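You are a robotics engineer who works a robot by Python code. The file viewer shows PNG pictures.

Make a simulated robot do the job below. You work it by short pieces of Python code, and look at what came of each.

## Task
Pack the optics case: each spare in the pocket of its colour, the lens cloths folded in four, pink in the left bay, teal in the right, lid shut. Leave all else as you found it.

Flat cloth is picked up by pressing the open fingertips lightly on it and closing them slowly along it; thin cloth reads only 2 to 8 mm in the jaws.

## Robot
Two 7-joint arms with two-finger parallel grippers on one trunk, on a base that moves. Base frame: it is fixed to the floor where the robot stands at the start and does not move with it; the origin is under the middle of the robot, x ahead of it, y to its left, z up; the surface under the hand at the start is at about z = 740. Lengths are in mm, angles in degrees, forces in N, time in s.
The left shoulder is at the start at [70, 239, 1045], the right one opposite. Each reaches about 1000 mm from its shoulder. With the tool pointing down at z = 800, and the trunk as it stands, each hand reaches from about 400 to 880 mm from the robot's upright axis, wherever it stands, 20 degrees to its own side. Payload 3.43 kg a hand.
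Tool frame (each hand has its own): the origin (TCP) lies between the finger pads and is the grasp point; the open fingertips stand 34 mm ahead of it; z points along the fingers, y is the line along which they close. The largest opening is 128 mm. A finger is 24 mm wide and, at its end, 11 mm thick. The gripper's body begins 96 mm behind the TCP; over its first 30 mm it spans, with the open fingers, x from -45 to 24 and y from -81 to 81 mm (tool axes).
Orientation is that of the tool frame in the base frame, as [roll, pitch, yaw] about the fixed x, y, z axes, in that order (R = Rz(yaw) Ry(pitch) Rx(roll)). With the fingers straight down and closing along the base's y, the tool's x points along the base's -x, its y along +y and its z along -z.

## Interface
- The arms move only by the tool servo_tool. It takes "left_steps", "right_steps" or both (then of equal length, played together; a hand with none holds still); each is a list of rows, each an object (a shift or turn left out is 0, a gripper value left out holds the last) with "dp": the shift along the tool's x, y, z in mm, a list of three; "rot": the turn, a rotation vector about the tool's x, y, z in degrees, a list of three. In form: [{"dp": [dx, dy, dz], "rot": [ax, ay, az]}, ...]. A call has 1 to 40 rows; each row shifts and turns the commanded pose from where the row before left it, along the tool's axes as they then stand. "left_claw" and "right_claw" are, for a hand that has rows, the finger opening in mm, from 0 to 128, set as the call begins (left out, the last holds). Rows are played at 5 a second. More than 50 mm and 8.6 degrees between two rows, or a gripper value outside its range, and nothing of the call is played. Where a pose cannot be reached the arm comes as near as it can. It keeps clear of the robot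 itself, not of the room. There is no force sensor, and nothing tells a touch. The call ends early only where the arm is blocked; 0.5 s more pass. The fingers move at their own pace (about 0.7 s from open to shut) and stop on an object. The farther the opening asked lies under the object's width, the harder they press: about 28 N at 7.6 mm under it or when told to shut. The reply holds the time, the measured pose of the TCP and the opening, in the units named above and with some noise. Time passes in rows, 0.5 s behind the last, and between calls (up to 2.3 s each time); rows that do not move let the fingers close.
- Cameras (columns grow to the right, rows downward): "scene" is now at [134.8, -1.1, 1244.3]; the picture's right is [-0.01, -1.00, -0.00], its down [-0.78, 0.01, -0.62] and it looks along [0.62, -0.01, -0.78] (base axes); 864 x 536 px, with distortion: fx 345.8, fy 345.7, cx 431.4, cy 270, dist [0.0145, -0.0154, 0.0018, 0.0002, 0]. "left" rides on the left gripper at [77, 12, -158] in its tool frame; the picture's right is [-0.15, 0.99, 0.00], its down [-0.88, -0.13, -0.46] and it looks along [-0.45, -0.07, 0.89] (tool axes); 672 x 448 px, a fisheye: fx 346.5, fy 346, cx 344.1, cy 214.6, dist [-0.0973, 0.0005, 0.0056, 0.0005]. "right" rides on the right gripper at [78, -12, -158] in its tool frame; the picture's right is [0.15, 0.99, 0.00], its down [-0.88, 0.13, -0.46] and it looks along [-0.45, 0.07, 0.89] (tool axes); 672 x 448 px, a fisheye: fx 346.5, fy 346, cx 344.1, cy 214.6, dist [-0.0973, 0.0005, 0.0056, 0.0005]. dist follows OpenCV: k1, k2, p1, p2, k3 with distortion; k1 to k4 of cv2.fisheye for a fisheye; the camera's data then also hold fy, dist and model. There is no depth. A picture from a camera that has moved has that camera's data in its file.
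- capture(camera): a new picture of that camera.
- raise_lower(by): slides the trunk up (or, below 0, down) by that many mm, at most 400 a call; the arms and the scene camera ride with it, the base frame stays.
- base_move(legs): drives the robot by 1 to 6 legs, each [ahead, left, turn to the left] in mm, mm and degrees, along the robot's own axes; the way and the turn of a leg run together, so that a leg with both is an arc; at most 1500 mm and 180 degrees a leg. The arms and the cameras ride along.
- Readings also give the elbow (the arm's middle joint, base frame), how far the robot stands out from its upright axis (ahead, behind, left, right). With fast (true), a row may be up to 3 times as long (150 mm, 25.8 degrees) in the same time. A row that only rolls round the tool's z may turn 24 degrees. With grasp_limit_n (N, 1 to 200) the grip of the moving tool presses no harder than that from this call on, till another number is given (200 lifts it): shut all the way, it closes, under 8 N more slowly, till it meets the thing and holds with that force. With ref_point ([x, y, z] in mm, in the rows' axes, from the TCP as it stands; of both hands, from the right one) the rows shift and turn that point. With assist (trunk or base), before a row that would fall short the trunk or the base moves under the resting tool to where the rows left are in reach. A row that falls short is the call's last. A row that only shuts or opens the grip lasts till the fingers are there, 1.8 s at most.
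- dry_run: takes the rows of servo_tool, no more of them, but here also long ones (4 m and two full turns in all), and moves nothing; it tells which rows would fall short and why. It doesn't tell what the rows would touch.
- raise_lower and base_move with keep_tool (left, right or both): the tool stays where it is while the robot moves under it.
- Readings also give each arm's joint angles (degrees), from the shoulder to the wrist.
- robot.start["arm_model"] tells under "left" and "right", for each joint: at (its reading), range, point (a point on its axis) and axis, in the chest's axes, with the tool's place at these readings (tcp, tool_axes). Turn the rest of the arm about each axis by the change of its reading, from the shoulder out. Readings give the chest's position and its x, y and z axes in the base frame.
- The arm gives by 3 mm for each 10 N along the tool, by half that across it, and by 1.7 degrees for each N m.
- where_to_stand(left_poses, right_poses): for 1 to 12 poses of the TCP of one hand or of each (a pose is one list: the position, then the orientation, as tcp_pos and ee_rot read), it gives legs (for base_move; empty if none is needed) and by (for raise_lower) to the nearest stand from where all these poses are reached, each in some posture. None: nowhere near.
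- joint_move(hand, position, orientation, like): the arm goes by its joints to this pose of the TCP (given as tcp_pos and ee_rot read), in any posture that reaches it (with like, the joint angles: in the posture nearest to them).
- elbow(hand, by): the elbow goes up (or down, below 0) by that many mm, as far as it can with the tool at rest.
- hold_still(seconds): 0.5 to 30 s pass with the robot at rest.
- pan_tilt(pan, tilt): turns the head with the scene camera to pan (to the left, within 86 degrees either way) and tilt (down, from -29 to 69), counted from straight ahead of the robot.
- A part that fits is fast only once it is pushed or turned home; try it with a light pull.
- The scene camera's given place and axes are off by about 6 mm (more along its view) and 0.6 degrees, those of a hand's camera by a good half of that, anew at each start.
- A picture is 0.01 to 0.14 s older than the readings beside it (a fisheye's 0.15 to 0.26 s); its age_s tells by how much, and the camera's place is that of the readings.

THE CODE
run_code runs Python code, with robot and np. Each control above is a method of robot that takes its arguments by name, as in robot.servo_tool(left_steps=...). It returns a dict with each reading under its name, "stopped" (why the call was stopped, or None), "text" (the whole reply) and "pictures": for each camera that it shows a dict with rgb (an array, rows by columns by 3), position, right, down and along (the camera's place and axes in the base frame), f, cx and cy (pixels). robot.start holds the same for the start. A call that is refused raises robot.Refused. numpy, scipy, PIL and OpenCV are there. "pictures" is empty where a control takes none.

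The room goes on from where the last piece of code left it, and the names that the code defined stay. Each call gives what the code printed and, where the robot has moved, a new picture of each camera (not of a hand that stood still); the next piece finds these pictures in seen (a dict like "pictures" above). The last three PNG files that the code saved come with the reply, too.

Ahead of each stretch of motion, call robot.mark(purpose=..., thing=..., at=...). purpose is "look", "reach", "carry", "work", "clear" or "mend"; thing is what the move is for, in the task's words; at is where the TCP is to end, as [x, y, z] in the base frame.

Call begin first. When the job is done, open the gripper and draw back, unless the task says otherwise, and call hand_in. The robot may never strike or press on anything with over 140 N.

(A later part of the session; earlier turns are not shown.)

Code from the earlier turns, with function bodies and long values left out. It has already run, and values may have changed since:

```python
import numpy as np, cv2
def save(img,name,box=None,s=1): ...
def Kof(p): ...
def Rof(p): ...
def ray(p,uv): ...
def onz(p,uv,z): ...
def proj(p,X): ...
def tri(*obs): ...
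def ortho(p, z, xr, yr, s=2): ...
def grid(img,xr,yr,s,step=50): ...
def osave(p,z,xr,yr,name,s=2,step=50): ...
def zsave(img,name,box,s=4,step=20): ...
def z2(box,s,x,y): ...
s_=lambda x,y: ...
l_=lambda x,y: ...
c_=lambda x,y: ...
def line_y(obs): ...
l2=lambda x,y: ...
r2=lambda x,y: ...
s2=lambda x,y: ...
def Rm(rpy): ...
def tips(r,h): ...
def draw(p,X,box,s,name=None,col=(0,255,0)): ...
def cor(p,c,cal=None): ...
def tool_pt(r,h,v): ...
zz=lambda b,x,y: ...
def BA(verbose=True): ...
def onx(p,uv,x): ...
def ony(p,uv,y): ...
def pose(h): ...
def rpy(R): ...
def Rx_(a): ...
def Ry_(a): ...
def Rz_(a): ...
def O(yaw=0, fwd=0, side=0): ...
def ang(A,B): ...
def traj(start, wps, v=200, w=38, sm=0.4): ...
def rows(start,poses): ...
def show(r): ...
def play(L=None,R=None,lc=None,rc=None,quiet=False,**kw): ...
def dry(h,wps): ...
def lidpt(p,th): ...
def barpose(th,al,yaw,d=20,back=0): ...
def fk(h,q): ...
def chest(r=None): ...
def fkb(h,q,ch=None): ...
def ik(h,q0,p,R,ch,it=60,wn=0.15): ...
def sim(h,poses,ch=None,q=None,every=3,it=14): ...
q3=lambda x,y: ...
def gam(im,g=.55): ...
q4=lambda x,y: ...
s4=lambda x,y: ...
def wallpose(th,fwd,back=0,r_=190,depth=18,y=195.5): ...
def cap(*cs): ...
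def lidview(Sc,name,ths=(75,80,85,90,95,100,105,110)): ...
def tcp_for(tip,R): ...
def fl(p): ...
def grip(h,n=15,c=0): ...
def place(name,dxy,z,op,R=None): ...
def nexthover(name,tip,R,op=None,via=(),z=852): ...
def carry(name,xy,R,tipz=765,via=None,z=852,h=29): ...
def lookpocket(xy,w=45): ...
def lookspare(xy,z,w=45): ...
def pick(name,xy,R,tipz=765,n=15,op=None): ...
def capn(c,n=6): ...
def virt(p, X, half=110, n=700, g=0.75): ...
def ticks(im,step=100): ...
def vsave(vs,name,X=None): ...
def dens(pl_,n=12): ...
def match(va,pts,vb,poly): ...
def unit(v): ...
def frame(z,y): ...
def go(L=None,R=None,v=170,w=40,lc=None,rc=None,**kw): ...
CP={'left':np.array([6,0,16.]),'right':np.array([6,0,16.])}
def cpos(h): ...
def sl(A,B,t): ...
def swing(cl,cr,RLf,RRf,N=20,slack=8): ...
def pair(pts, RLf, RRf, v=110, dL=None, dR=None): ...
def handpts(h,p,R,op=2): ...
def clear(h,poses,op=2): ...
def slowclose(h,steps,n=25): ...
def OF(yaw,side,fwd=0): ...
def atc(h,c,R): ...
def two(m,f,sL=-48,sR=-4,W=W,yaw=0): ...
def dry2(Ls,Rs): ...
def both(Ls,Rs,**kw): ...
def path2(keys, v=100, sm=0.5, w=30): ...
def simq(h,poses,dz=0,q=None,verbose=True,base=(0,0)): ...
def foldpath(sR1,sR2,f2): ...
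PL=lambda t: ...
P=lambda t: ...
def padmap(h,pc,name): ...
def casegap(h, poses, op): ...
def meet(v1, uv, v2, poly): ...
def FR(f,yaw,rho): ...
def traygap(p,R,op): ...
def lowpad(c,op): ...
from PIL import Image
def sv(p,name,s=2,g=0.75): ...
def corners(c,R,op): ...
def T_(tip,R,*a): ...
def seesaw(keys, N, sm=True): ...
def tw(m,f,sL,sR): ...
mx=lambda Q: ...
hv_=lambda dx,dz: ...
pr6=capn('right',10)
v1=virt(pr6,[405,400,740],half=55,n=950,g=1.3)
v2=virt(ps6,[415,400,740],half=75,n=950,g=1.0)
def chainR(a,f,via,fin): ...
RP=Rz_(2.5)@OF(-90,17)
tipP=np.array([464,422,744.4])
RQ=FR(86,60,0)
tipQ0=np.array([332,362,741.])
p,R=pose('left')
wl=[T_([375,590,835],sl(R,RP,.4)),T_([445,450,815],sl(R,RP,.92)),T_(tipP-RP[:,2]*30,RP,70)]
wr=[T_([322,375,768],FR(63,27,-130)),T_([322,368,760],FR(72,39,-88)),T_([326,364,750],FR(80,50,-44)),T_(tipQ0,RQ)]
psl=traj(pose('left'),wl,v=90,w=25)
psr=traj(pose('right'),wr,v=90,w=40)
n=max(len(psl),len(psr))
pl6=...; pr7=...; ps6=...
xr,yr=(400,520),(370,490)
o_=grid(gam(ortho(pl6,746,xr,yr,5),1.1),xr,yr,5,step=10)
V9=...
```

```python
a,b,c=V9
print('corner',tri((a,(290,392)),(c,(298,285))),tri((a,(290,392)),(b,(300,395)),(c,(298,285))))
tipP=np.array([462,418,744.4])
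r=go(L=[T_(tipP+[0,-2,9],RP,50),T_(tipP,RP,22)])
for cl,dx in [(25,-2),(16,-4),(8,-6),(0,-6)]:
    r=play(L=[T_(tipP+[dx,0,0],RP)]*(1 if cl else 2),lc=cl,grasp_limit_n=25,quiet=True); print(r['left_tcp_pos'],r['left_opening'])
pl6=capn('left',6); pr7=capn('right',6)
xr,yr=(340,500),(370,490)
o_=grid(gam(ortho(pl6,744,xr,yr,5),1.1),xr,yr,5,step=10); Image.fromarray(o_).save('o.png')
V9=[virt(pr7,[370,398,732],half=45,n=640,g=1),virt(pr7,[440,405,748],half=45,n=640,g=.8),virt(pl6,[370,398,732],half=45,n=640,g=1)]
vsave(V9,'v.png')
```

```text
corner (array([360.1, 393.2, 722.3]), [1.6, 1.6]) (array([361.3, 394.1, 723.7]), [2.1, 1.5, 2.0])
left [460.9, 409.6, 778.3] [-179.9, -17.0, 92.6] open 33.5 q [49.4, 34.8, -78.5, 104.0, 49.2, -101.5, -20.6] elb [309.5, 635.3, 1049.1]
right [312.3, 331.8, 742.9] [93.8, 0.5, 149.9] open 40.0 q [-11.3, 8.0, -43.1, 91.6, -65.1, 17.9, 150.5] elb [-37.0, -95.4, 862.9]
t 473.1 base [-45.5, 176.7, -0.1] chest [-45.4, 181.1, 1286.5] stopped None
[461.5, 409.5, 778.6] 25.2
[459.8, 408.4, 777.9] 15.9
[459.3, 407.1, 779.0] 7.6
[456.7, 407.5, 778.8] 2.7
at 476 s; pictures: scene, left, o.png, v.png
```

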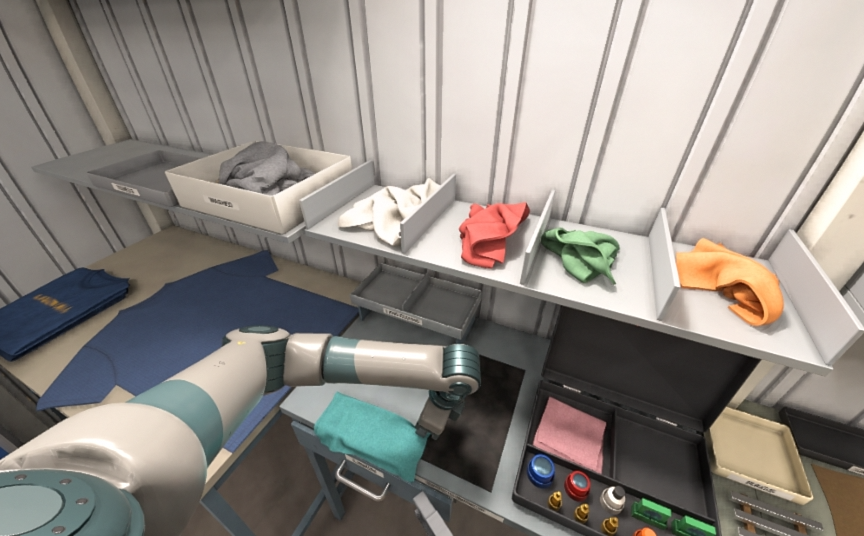

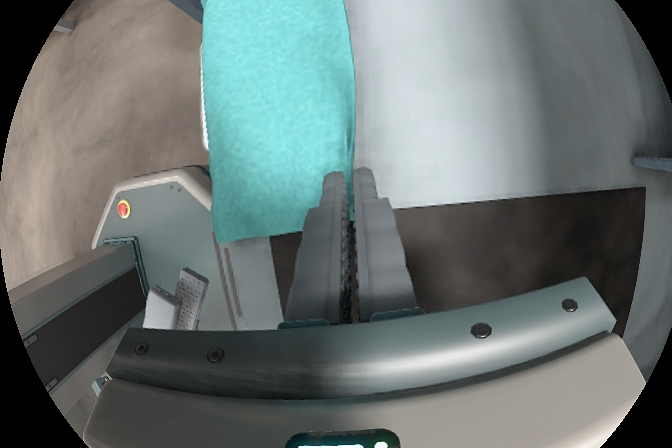

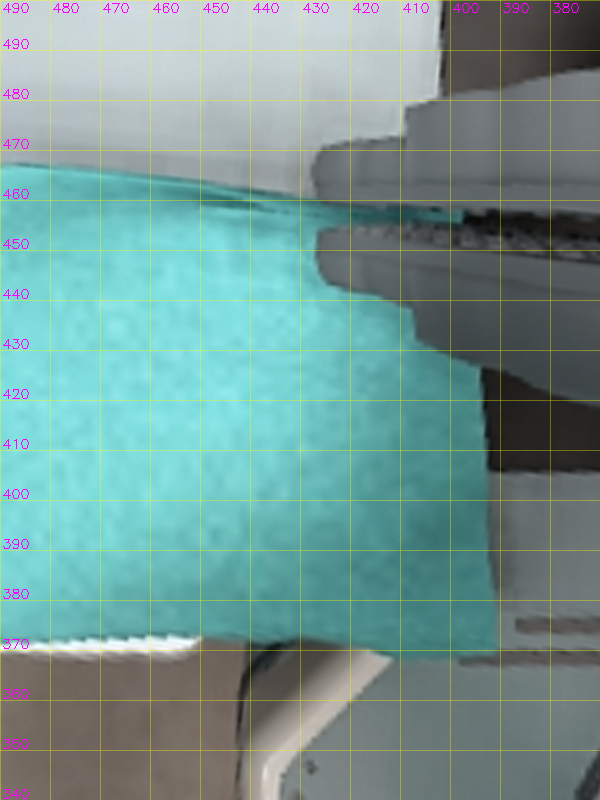

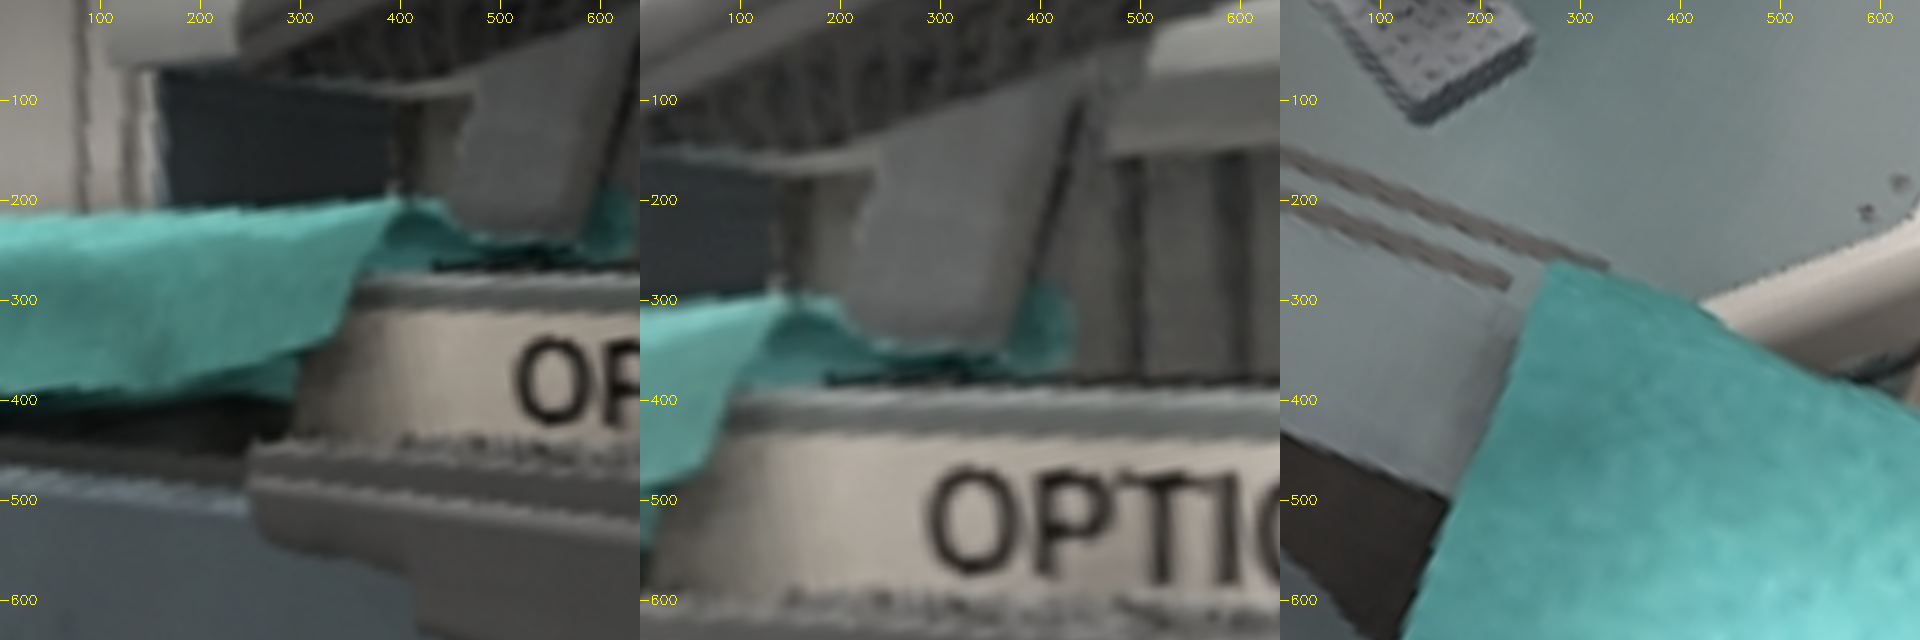

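```python
a,b,c=V9
print('top corner',tri((a,(333,332)),(c,(268,262))),'bottom',ony(a,(290,400),395.5))
p,R=pose('left')
robot.mark(purpose="work",thing="teal lens cloth",at=fl(p+[8,0,3]))
r=go(L=[(p+[8,0,3],RP,20)])
pl6=capn('left',6); pr7=capn('right',8)
V9=[virt(pr7,[370,398,732],half=35,n=800,g=1),virt(pl6,[370,398,732],half=35,n=800,g=1)]
vsave(V9,'v.png')
```

```text
top corner (array([362.7, 388.3, 730.6]), [1.3, 1.3]) bottom [360.4 395.5 721.4]
left [460.7, 407.5, 778.2] [-178.9, -17.1, 92.5] open 1.8 q [49.5, 34.2, -78.2, 103.1, 50.1, -102.1, -20.9] elb [310.8, 633.2, 1049.1]
right [312.6, 331.7, 743.5] [93.8, 0.5, 149.9] open 40.0 q [-11.3, 8.0, -43.1, 91.6, -65.1, 17.9, 150.6] elb [-37.0, -95.4, 862.9]
t 477.3 base [-45.7, 176.7, -0.1] chest [-45.1, 180.4, 1284.5] stopped None
at 477 s; pictures: scene, v.png
```

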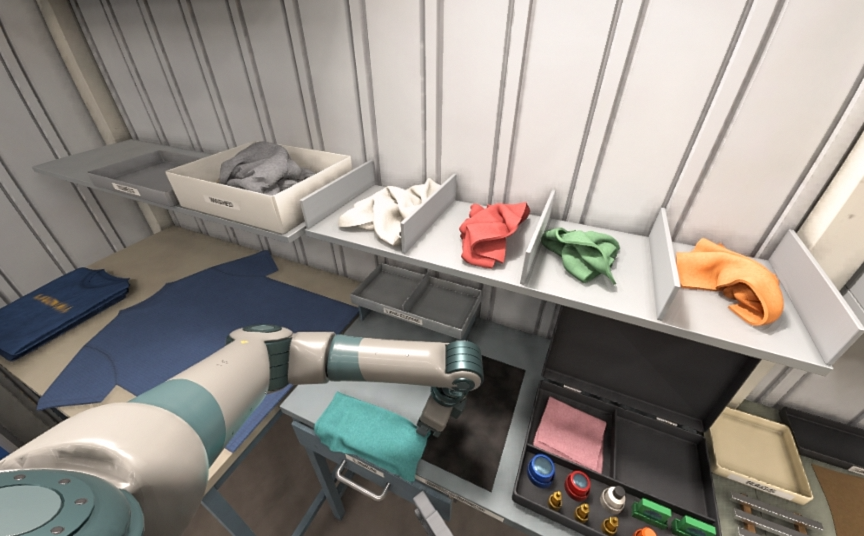

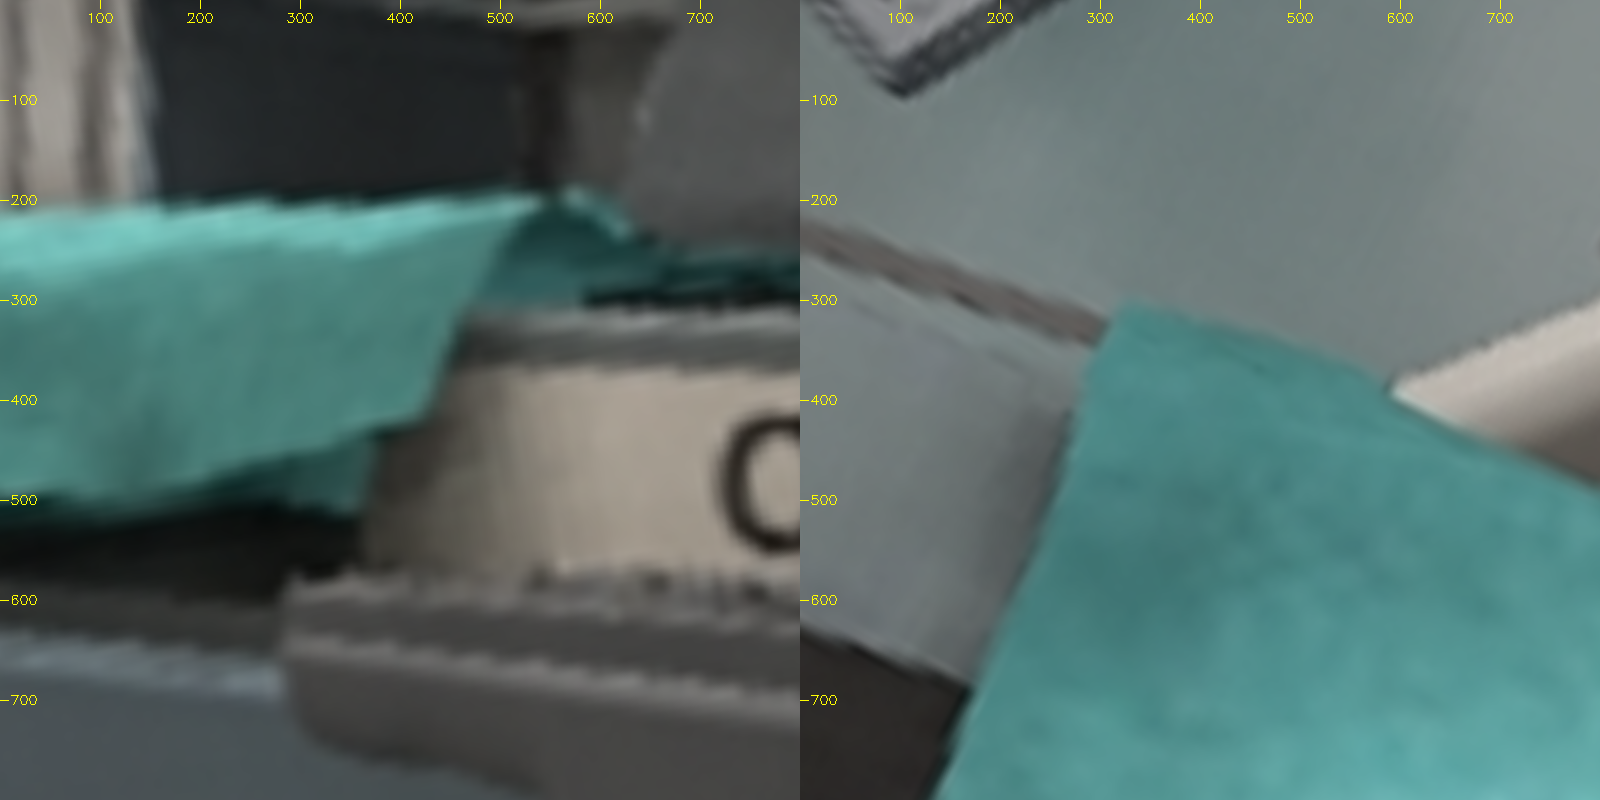

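```python
p,R=pose('left')
r=play(L=[(p+[0,0,6],R),(p+[3.5,0,8.5],R),(p+[7,0,9],R)])
pl6=capn('left',6); pr7=capn('right',8)
V9=[virt(pr7,[370,398,732],half=35,n=800,g=1),virt(pl6,[370,398,732],half=35,n=800,g=1)]
vsave(V9,'v.png')
```

```text
left [467.6, 408.5, 782.5] [-179.0, -17.1, 92.4] open 1.8 q [50.0, 34.1, -77.9, 102.8, 50.4, -102.3, -21.3] elb [314.0, 633.6, 1051.1]
right [313.4, 331.9, 744.1] [93.8, 0.5, 149.9] open 40.0 q [-11.3, 8.1, -43.2, 91.8, -65.2, 17.8, 150.6] elb [-35.9, -97.5, 860.9]
t 478.3 base [-45.5, 176.7, -0.1] chest [-43.8, 181.2, 1285.8] stopped None
at 478 s; pictures: scene, left, v.png
```

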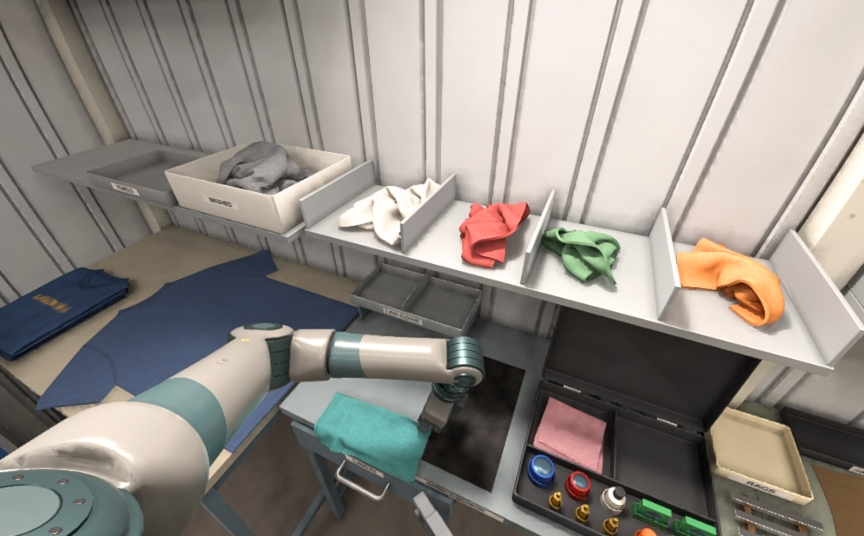

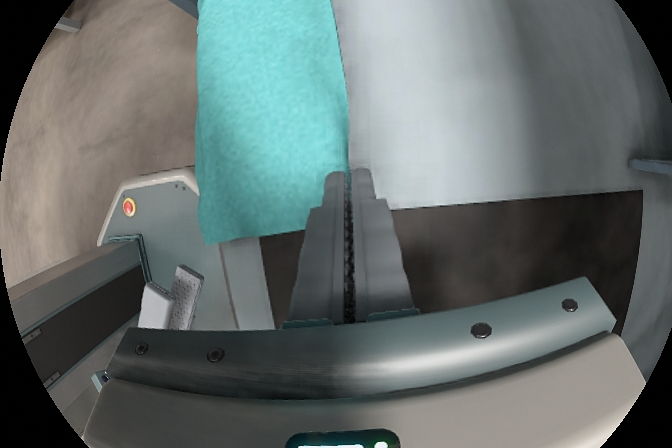

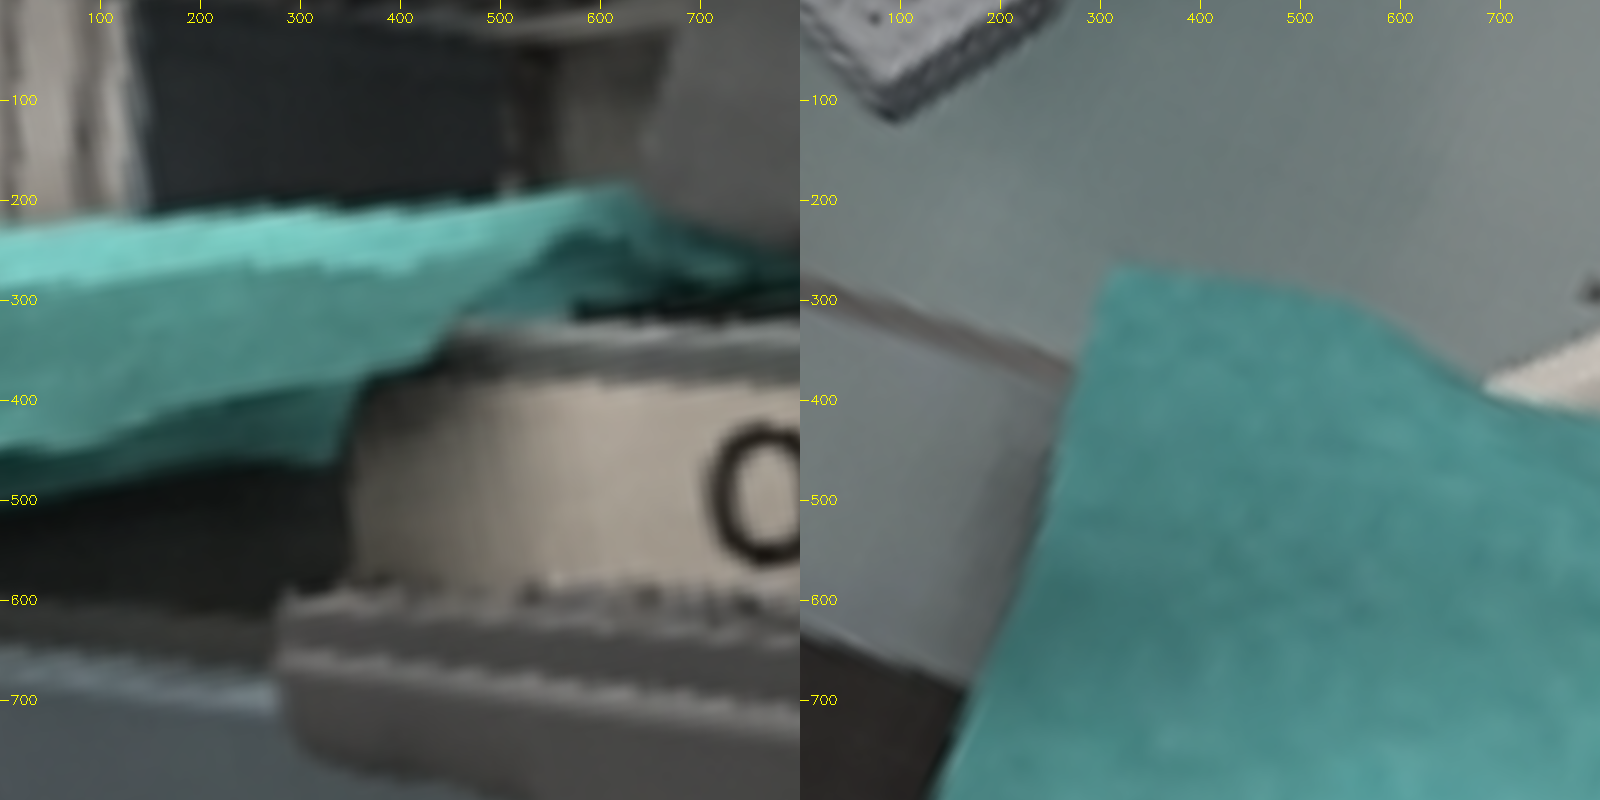

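```python
a,c=V9
print('top corner',tri((a,(435,358)),(c,(315,265))))
for x in (356,359,362,365): print('bottom corner if x',x,onx(a,(333,462),x).round(1))
print('bottom hem at mat corner etc',onz(c,(262,430),740),onz(c,(165,690),742))
ps6=capn('scene',16)
b=virt(ps6,[370,398,732],half=35,n=800,g=1)
vsave([b,virt(pr7,[400,398,742],half=35,n=800,g=.7)],'v.png',[[374,y,740] for y in (380,390,400)]+[[406,403.5,740]])
```

```text
top corner (array([361.6, 387.3, 735.9]), [0.2, 0.2])
bottom corner if x 356 [356.  394.  727.3]
bottom corner if x 359 [359.  396.5 727.1]
bottom corner if x 362 [362.  399.  726.9]
bottom corner if x 365 [365.  401.5 726.7]
bottom hem at mat corner etc [380.6 389.5 740. ] [405.8 391.1 742. ]
at 478 s; pictures: v.png
```

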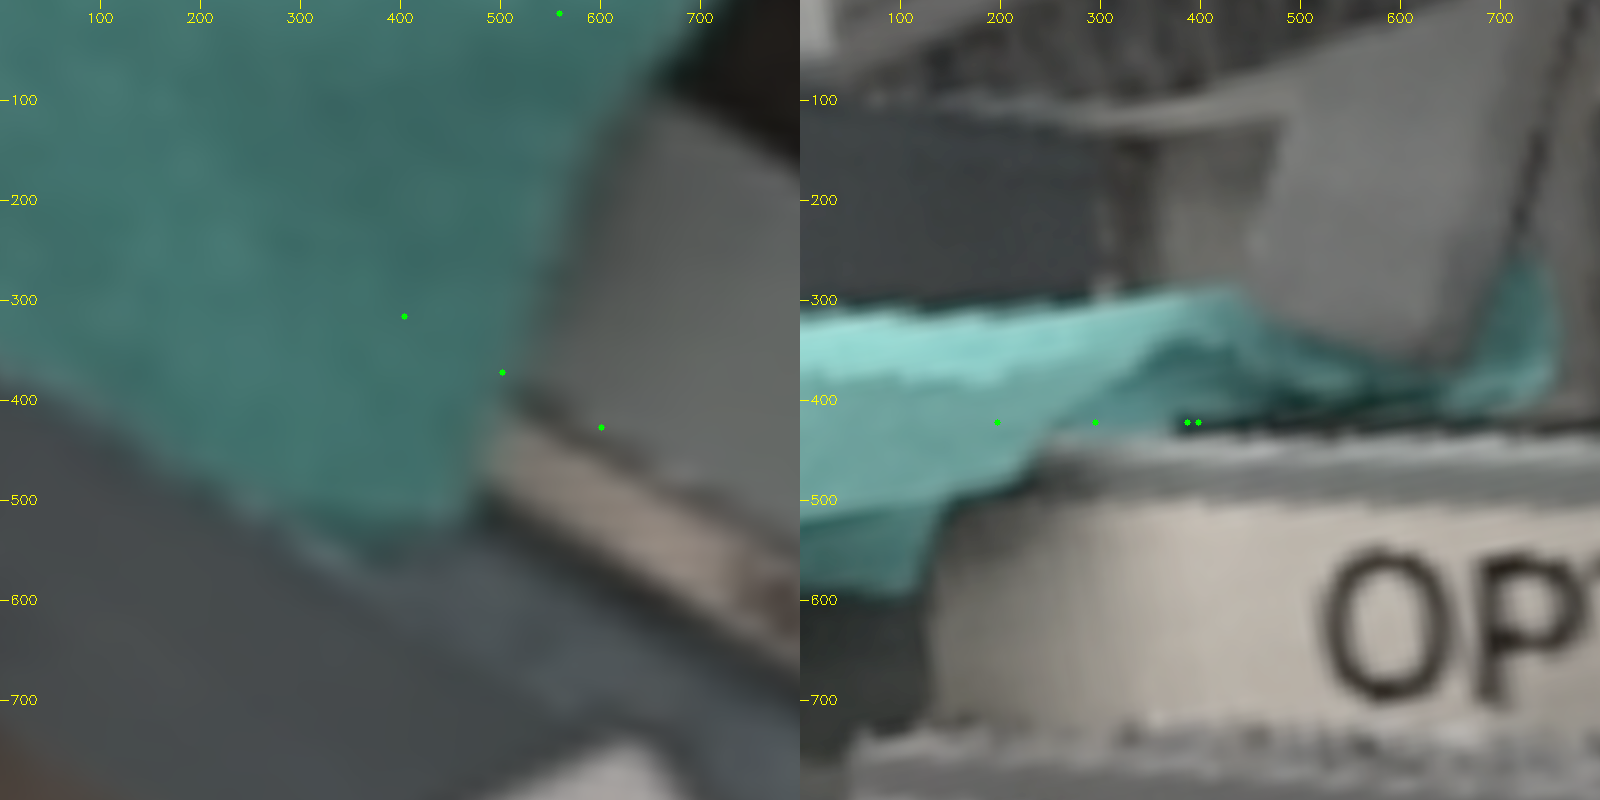

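```python
tipQ=np.array([360,412,741.3])
robot.mark(purpose="reach",thing="teal lens cloth",at=fl(tcp_for(tipQ,RQ)))
r=go(R=[T_(tipQ-RQ[:,2]*14+[-1,0,-1],RQ,60),T_(tipQ,RQ,30)])
pl6=capn('left',6); pr8=capn('right',8)
V9=[virt(pr8,[362,402,735],half=35,n=800,g=.9),virt(pl6,[362,402,735],half=35,n=800,g=.9)]
vsave(V9,'v.png'); p,R=pose('right'); print(p+34*R[:,2])
```

```text
left [467.7, 408.7, 782.3] [-179.0, -17.1, 92.4] open 1.8 q [50.0, 34.1, -78.0, 102.8, 50.4, -102.3, -21.2] elb [314.0, 633.6, 1051.1]
right [342.2, 382.2, 742.8] [93.8, -0.3, 149.9] open 40.0 q [-6.6, 2.4, -45.1, 85.3, -66.8, 16.1, 152.2] elb [-2.5, -57.0, 855.7]
t 480.5 base [-45.5, 176.7, -0.1] chest [-43.6, 181.7, 1285.6] stopped None
[359.2 411.6 740.5]
at 480 s; pictures: scene, right, v.png
```

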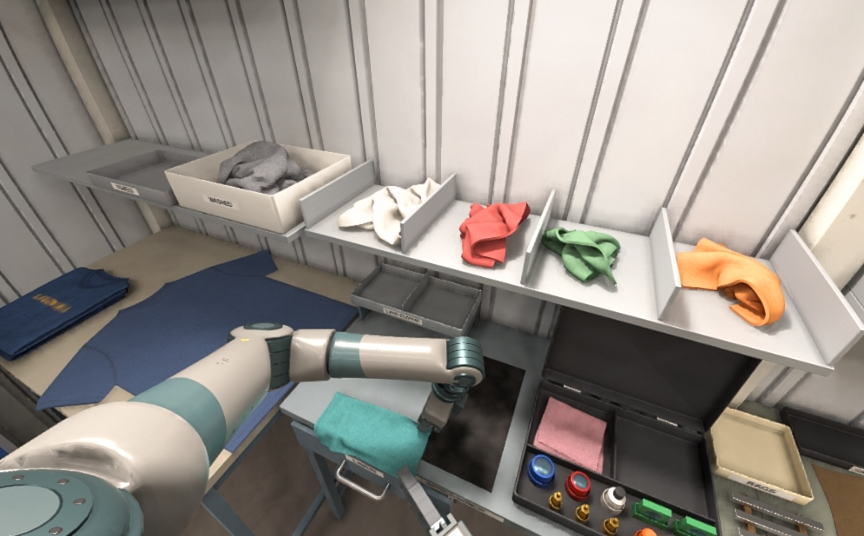

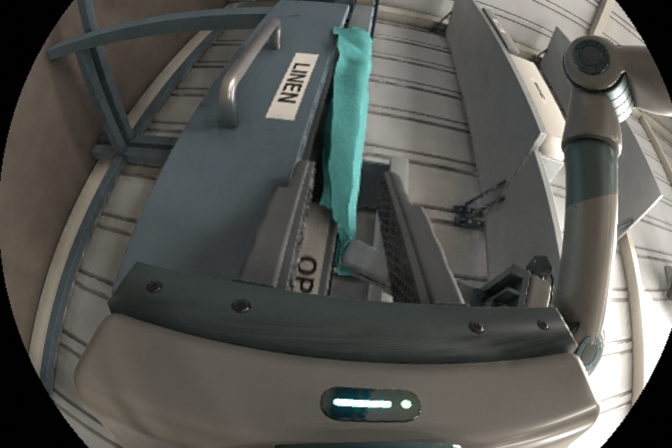

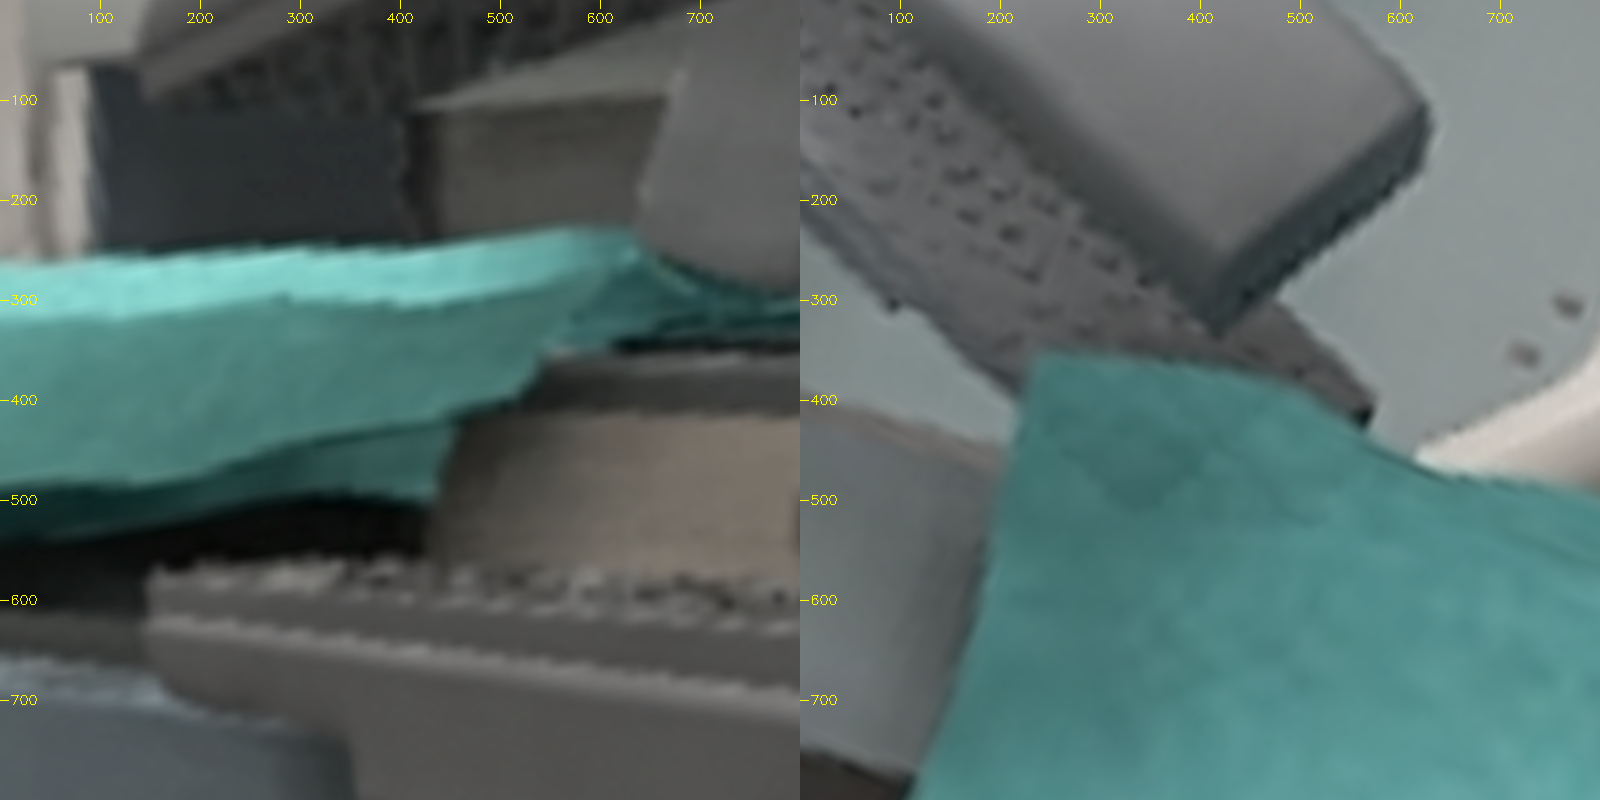

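```python
for cl,dp in [(26,[1,1,1.2]),(12,[-.5,-3,0]),(0,[0,0,0])]:
    p,R=pose('right')
    r=play(R=[(p+dp,R)]*(1 if cl else 2),rc=cl,grasp_limit_n=25,quiet=True); print(r['right_tcp_pos'],r['right_opening'])
pl6=capn('left',6); pr8=capn('right',8)
V9=[virt(pr8,[362,402,738],half=35,n=800,g=.9),virt(pl6,[362,402,738],half=35,n=800,g=.9)]
vsave(V9,'v.png'); p,R=pose('right'); print(p+34*R[:,2])
xr,yr=(335,495),(360,470)
o_=grid(gam(ortho(pl6,744,xr,yr,5),1.0),xr,yr,5,step=10); Image.fromarray(o_).save('o.png')
```

```text
[344.4, 384.2, 743.5] 25.9
[342.1, 381.2, 744.8] 11.8
[342.1, 381.1, 744.8] 2.0
[358.9 410.6 742.3]
at 483 s; pictures: scene, right, v.png, o.png
```

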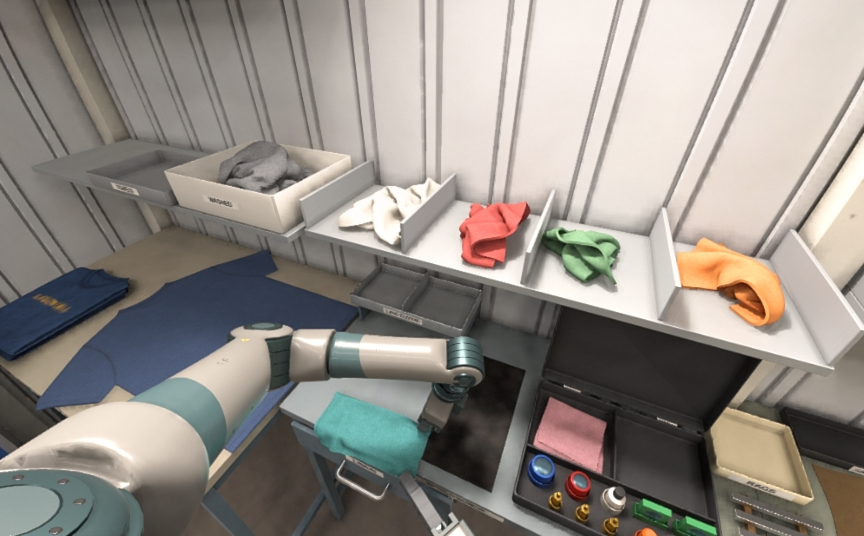

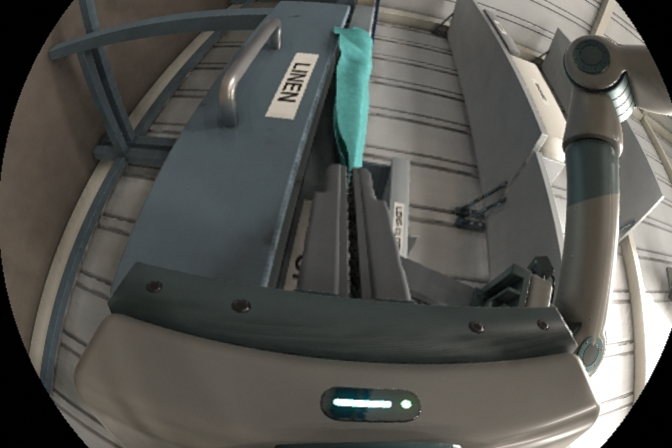

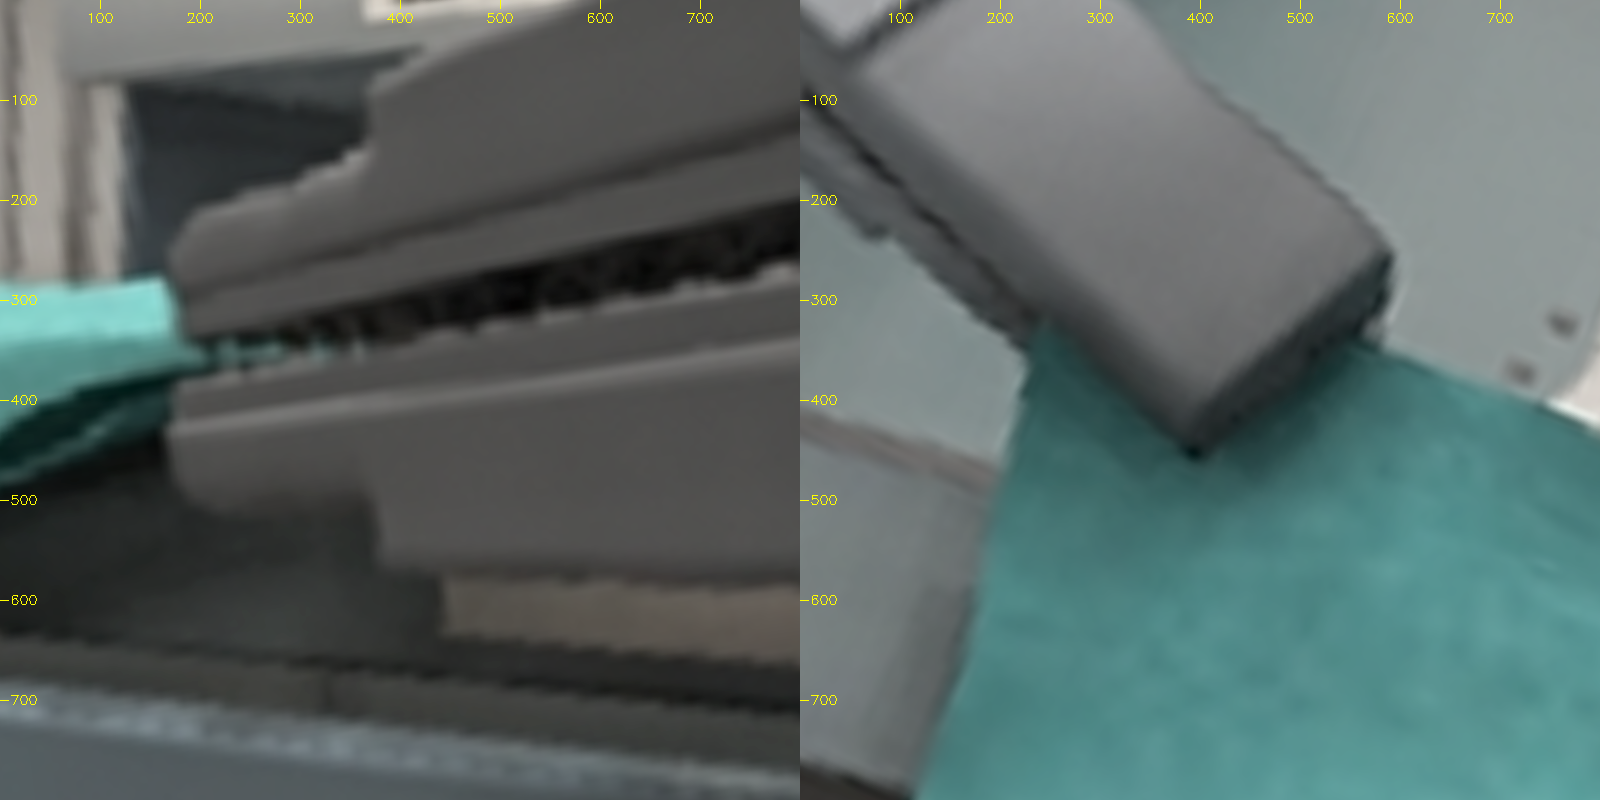

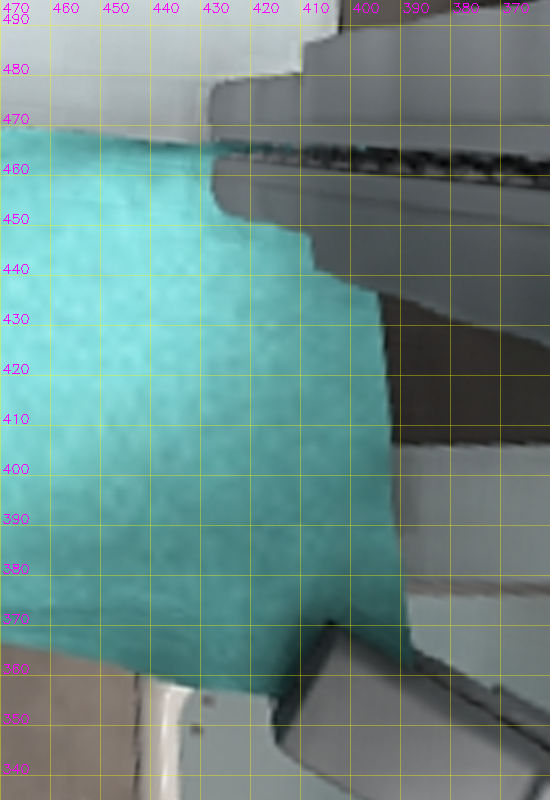

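```python
CP['right']=np.array([-6,0,15.]); CP['left']=np.array([-18,0,20.]); W=119.
print(cpos('left'),cpos('right'),np.linalg.norm(cpos('left')-cpos('right')))
ym=332
RLh=OF(-90,-52,14); RRh=OF(90,16,14)
RL0,RR0=pose('left')[1],pose('right')[1]
def key(m,az,Ln,tl,tr,dz=0):
    d=np.array([np.cos(np.radians(az)),np.sin(np.radians(az)),0])*Ln/2+[0,0,dz/2]; m=np.array(m,float)
    return (m+d,m-d,sl(RL0,RLh,tl),sl(RR0,RRh,tr))
Ls,Rs=seesaw([key((405,408,825),20,112,.22,.25,12),key((392,412,910),45,113,.5,.55,6),key((365,385,985),70,115,.78,.82,2),key((332,ym,1005),90,W,1,1)],26)
print(mx(rows(pose('left'),Ls)),mx(rows(pose('right'),Rs)))
rest=[two((335,ym,950),12,-52,16,W),two((437,ym,902),12,-52,14,W),two((510,ym,850),14,-50,12,W),two((555,ym,815),18,-50,12,W),two((480,ym,848),35,-48,14,W),two((390,ym,812),52,-45,16,W),two((365,ym,778),60,-44,18,W)]
print(robot.dry_run(left_steps=rows(pose('left'),Ls+[k[0] for k in rest]),right_steps=rows(pose('right'),Rs+[k[1] for k in rest]))['text'])
_=simq('right',Rs[1::4]); clear('left',Ls+[k[0] for k in rest]); clear('right',Rs+[k[1] for k in rest])
def hgap(Ls,Rs):
    from scipy.spatial.distance import cdist
    return min(cdist(np.vstack(list(handpts('left',*a).values())),np.vstack(list(handpts('right',*b).values()))).min() for a,b in zip(Ls,Rs))
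print(hgap(Ls,Rs))
```

```text
[467.8 397.3 757.8] [354.7 391.1 743.6] 114.15979007873042
(np.float64(16.806850693883003), np.float64(3.8104886391395816)) (np.float64(19.102054479351853), np.float64(7.746872279190914))
every row is in reach
r [342. 380. 758.] q [  5.  12. -63.  90. -26.   3. 122.] err 0 0 elb [  77. -116.  864.] wr [237. 171. 784.]
r [342. 378. 799.] q [ 22.  18. -80. 101.  -6. -12. 105.] err 0 0 elb [ 185. -163.  903.] wr [269. 160. 855.]
r [345. 370. 859.] q [ 43.  20. -92. 113.  18. -30.  81.] err 0 0 elb [ 304. -175.  984.] wr [307. 163. 965.]
r [347. 352. 931.] q [ 60.  17. -92. 122.  41. -53.  58.] err 0 0 elb [ 383. -150. 1074.] wr [ 327.  183. 1094.]
r [343. 322. 990.] q [ 74.  12. -91. 128.  55. -71.  45.] err 0 0 elb [ 430. -114. 1167.] wr [ 316.  203. 1192.]
r [ 335.  288. 1012.] q [ 84.  10. -96. 132.  60. -77.  40.] err 0 0 elb [ 446. -100. 1238.] wr [ 294.  202. 1228.]
r [ 329.  263. 1017.] q [  90.    8. -100.  135.   62.  -79.   39.] err 0 0 elb [ 450.  -88. 1283.] wr [ 274.  198. 1238.]
left lowest {'tip': 751, 'step': 760, 'body': 747, 'cam': 787, 'wrist': 815} shelf gap 68
right lowest {'tip': 736, 'step': 731, 'body': 693, 'cam': 727, 'wrist': 723} shelf gap 56
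86.45209080346304
at 483 s; pictures: scene
```

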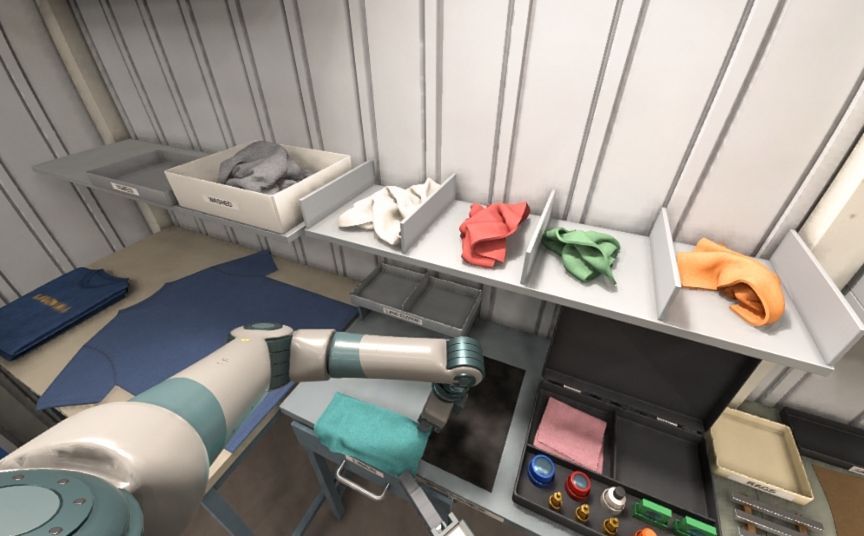

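```python
robot.mark(purpose="work",thing="teal lens cloth",at=fl(Ls[-1][0]))
r=play(L=Ls,R=Rs)
for _ in range(3): pl6=capn('left',4); pr6=capn('right',4); ps6=capn('scene',4)
print(pl6['var'],pr6['var'],ps6['var'],cpos('left'),cpos('right'))
V6=[virt(q,[340,ym,880],half=170,n=660,g=0.7) for q in(pl6,ps6,pr6)]
vsave(V6,'v.png')
```

```text
left [331.6, 417.4, 1003.8] [157.5, 49.8, 72.4] open 1.8 q [29.3, 84.4, -54.0, 137.0, 107.6, -33.1, -68.5] elb [74.4, 844.7, 1232.3]
right [328.6, 263.5, 1017.2] [-165.3, 15.5, -86.0] open 2.1 q [90.3, 7.8, -99.2, 135.9, 62.3, -79.7, 39.4] elb [451.7, -83.7, 1282.5]
t 490.8 base [-45.5, 176.7, -0.1] chest [-44.2, 184.3, 1282.6] stopped None
2.471980849631519 0.8727955374858276 0.8012138382163257 [ 331.1  390.6 1005.6] [ 331.7  273.4 1004.8]
at 491 s; pictures: scene, right, left, v.png
```

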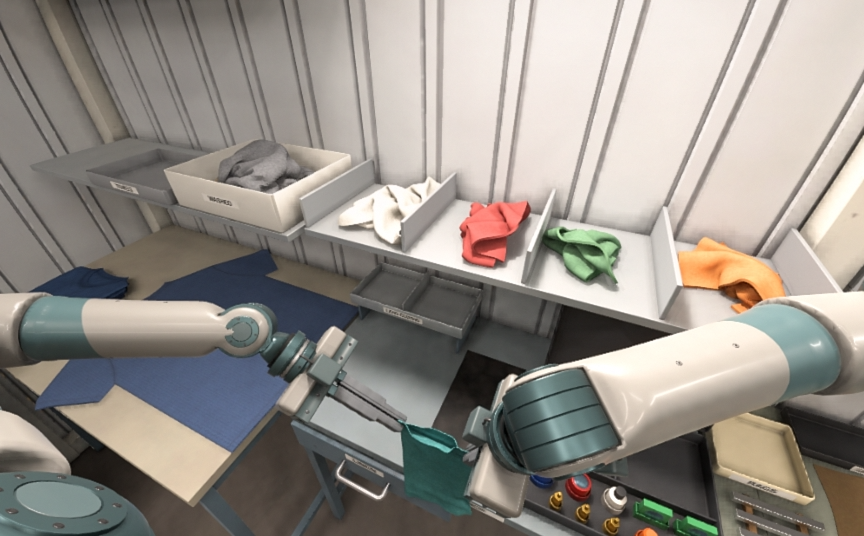

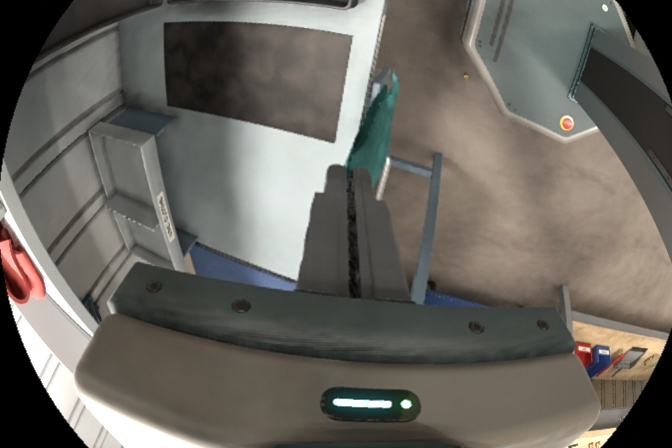

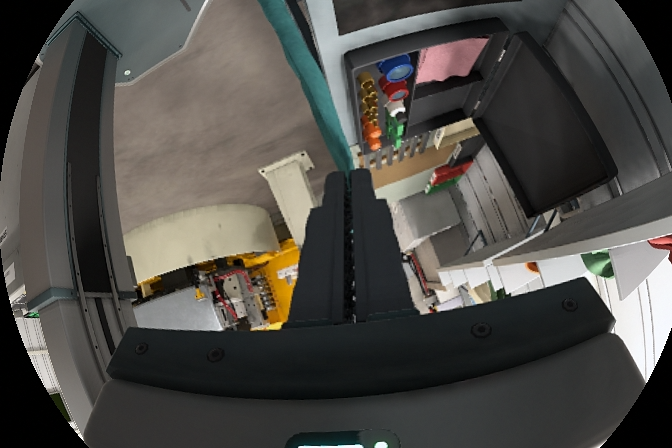

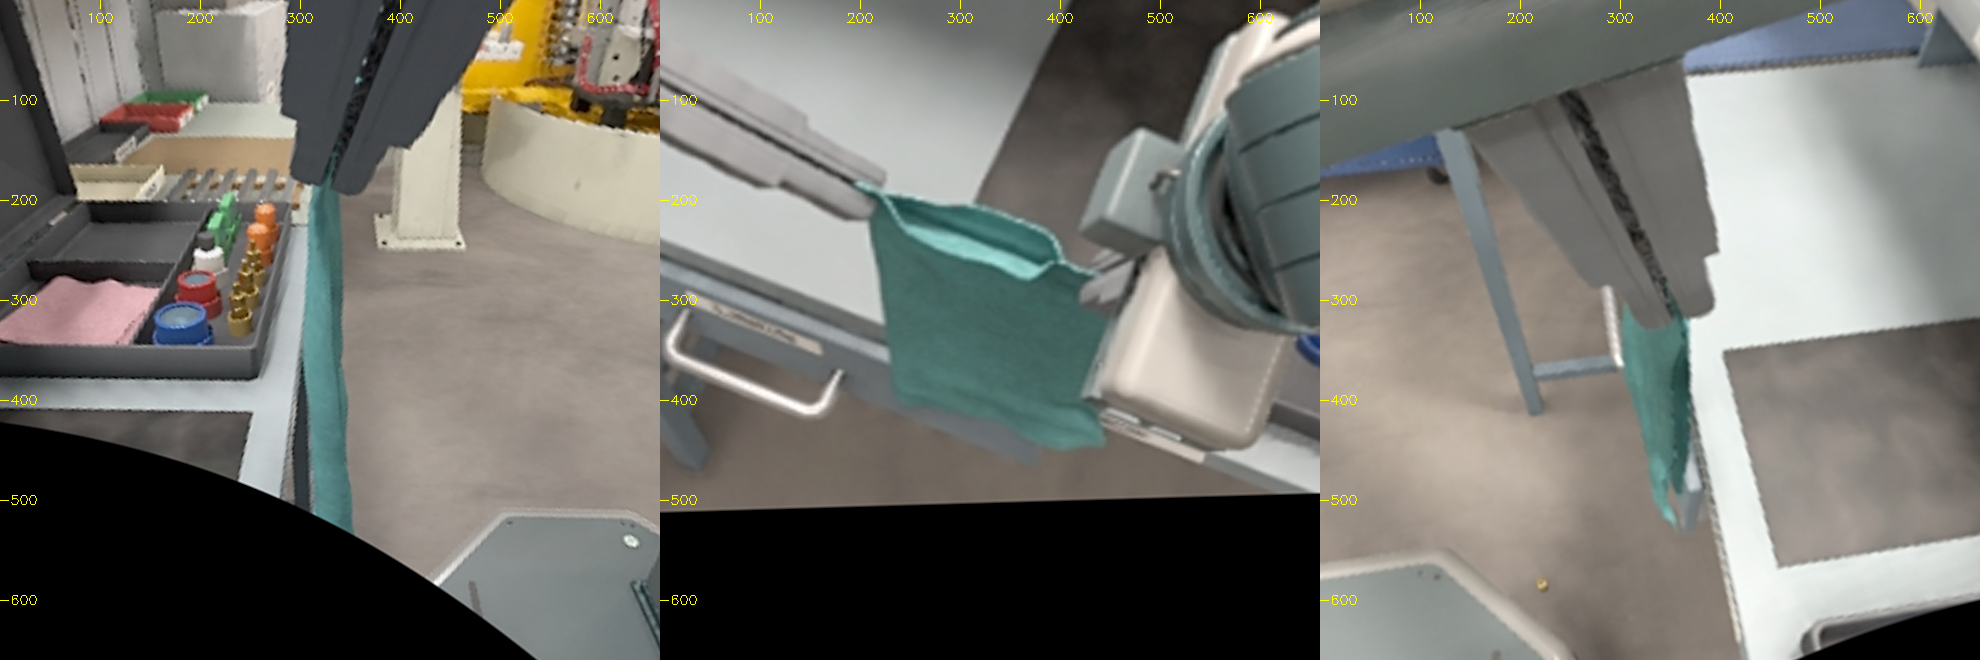

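```python
ps6=capn('scene',14); pr6=capn('right',8)
v1=virt(ps6,[335,330,800],half=100,n=900,g=.7); v2=virt(pr6,[335,290,770],half=60,n=900,g=.7)
vsave([v1,v2],'v.png',[[335,y,z] for y in(273,391) for z in(750,800,850)])
```

```text
at 491 s; pictures: v.png
```

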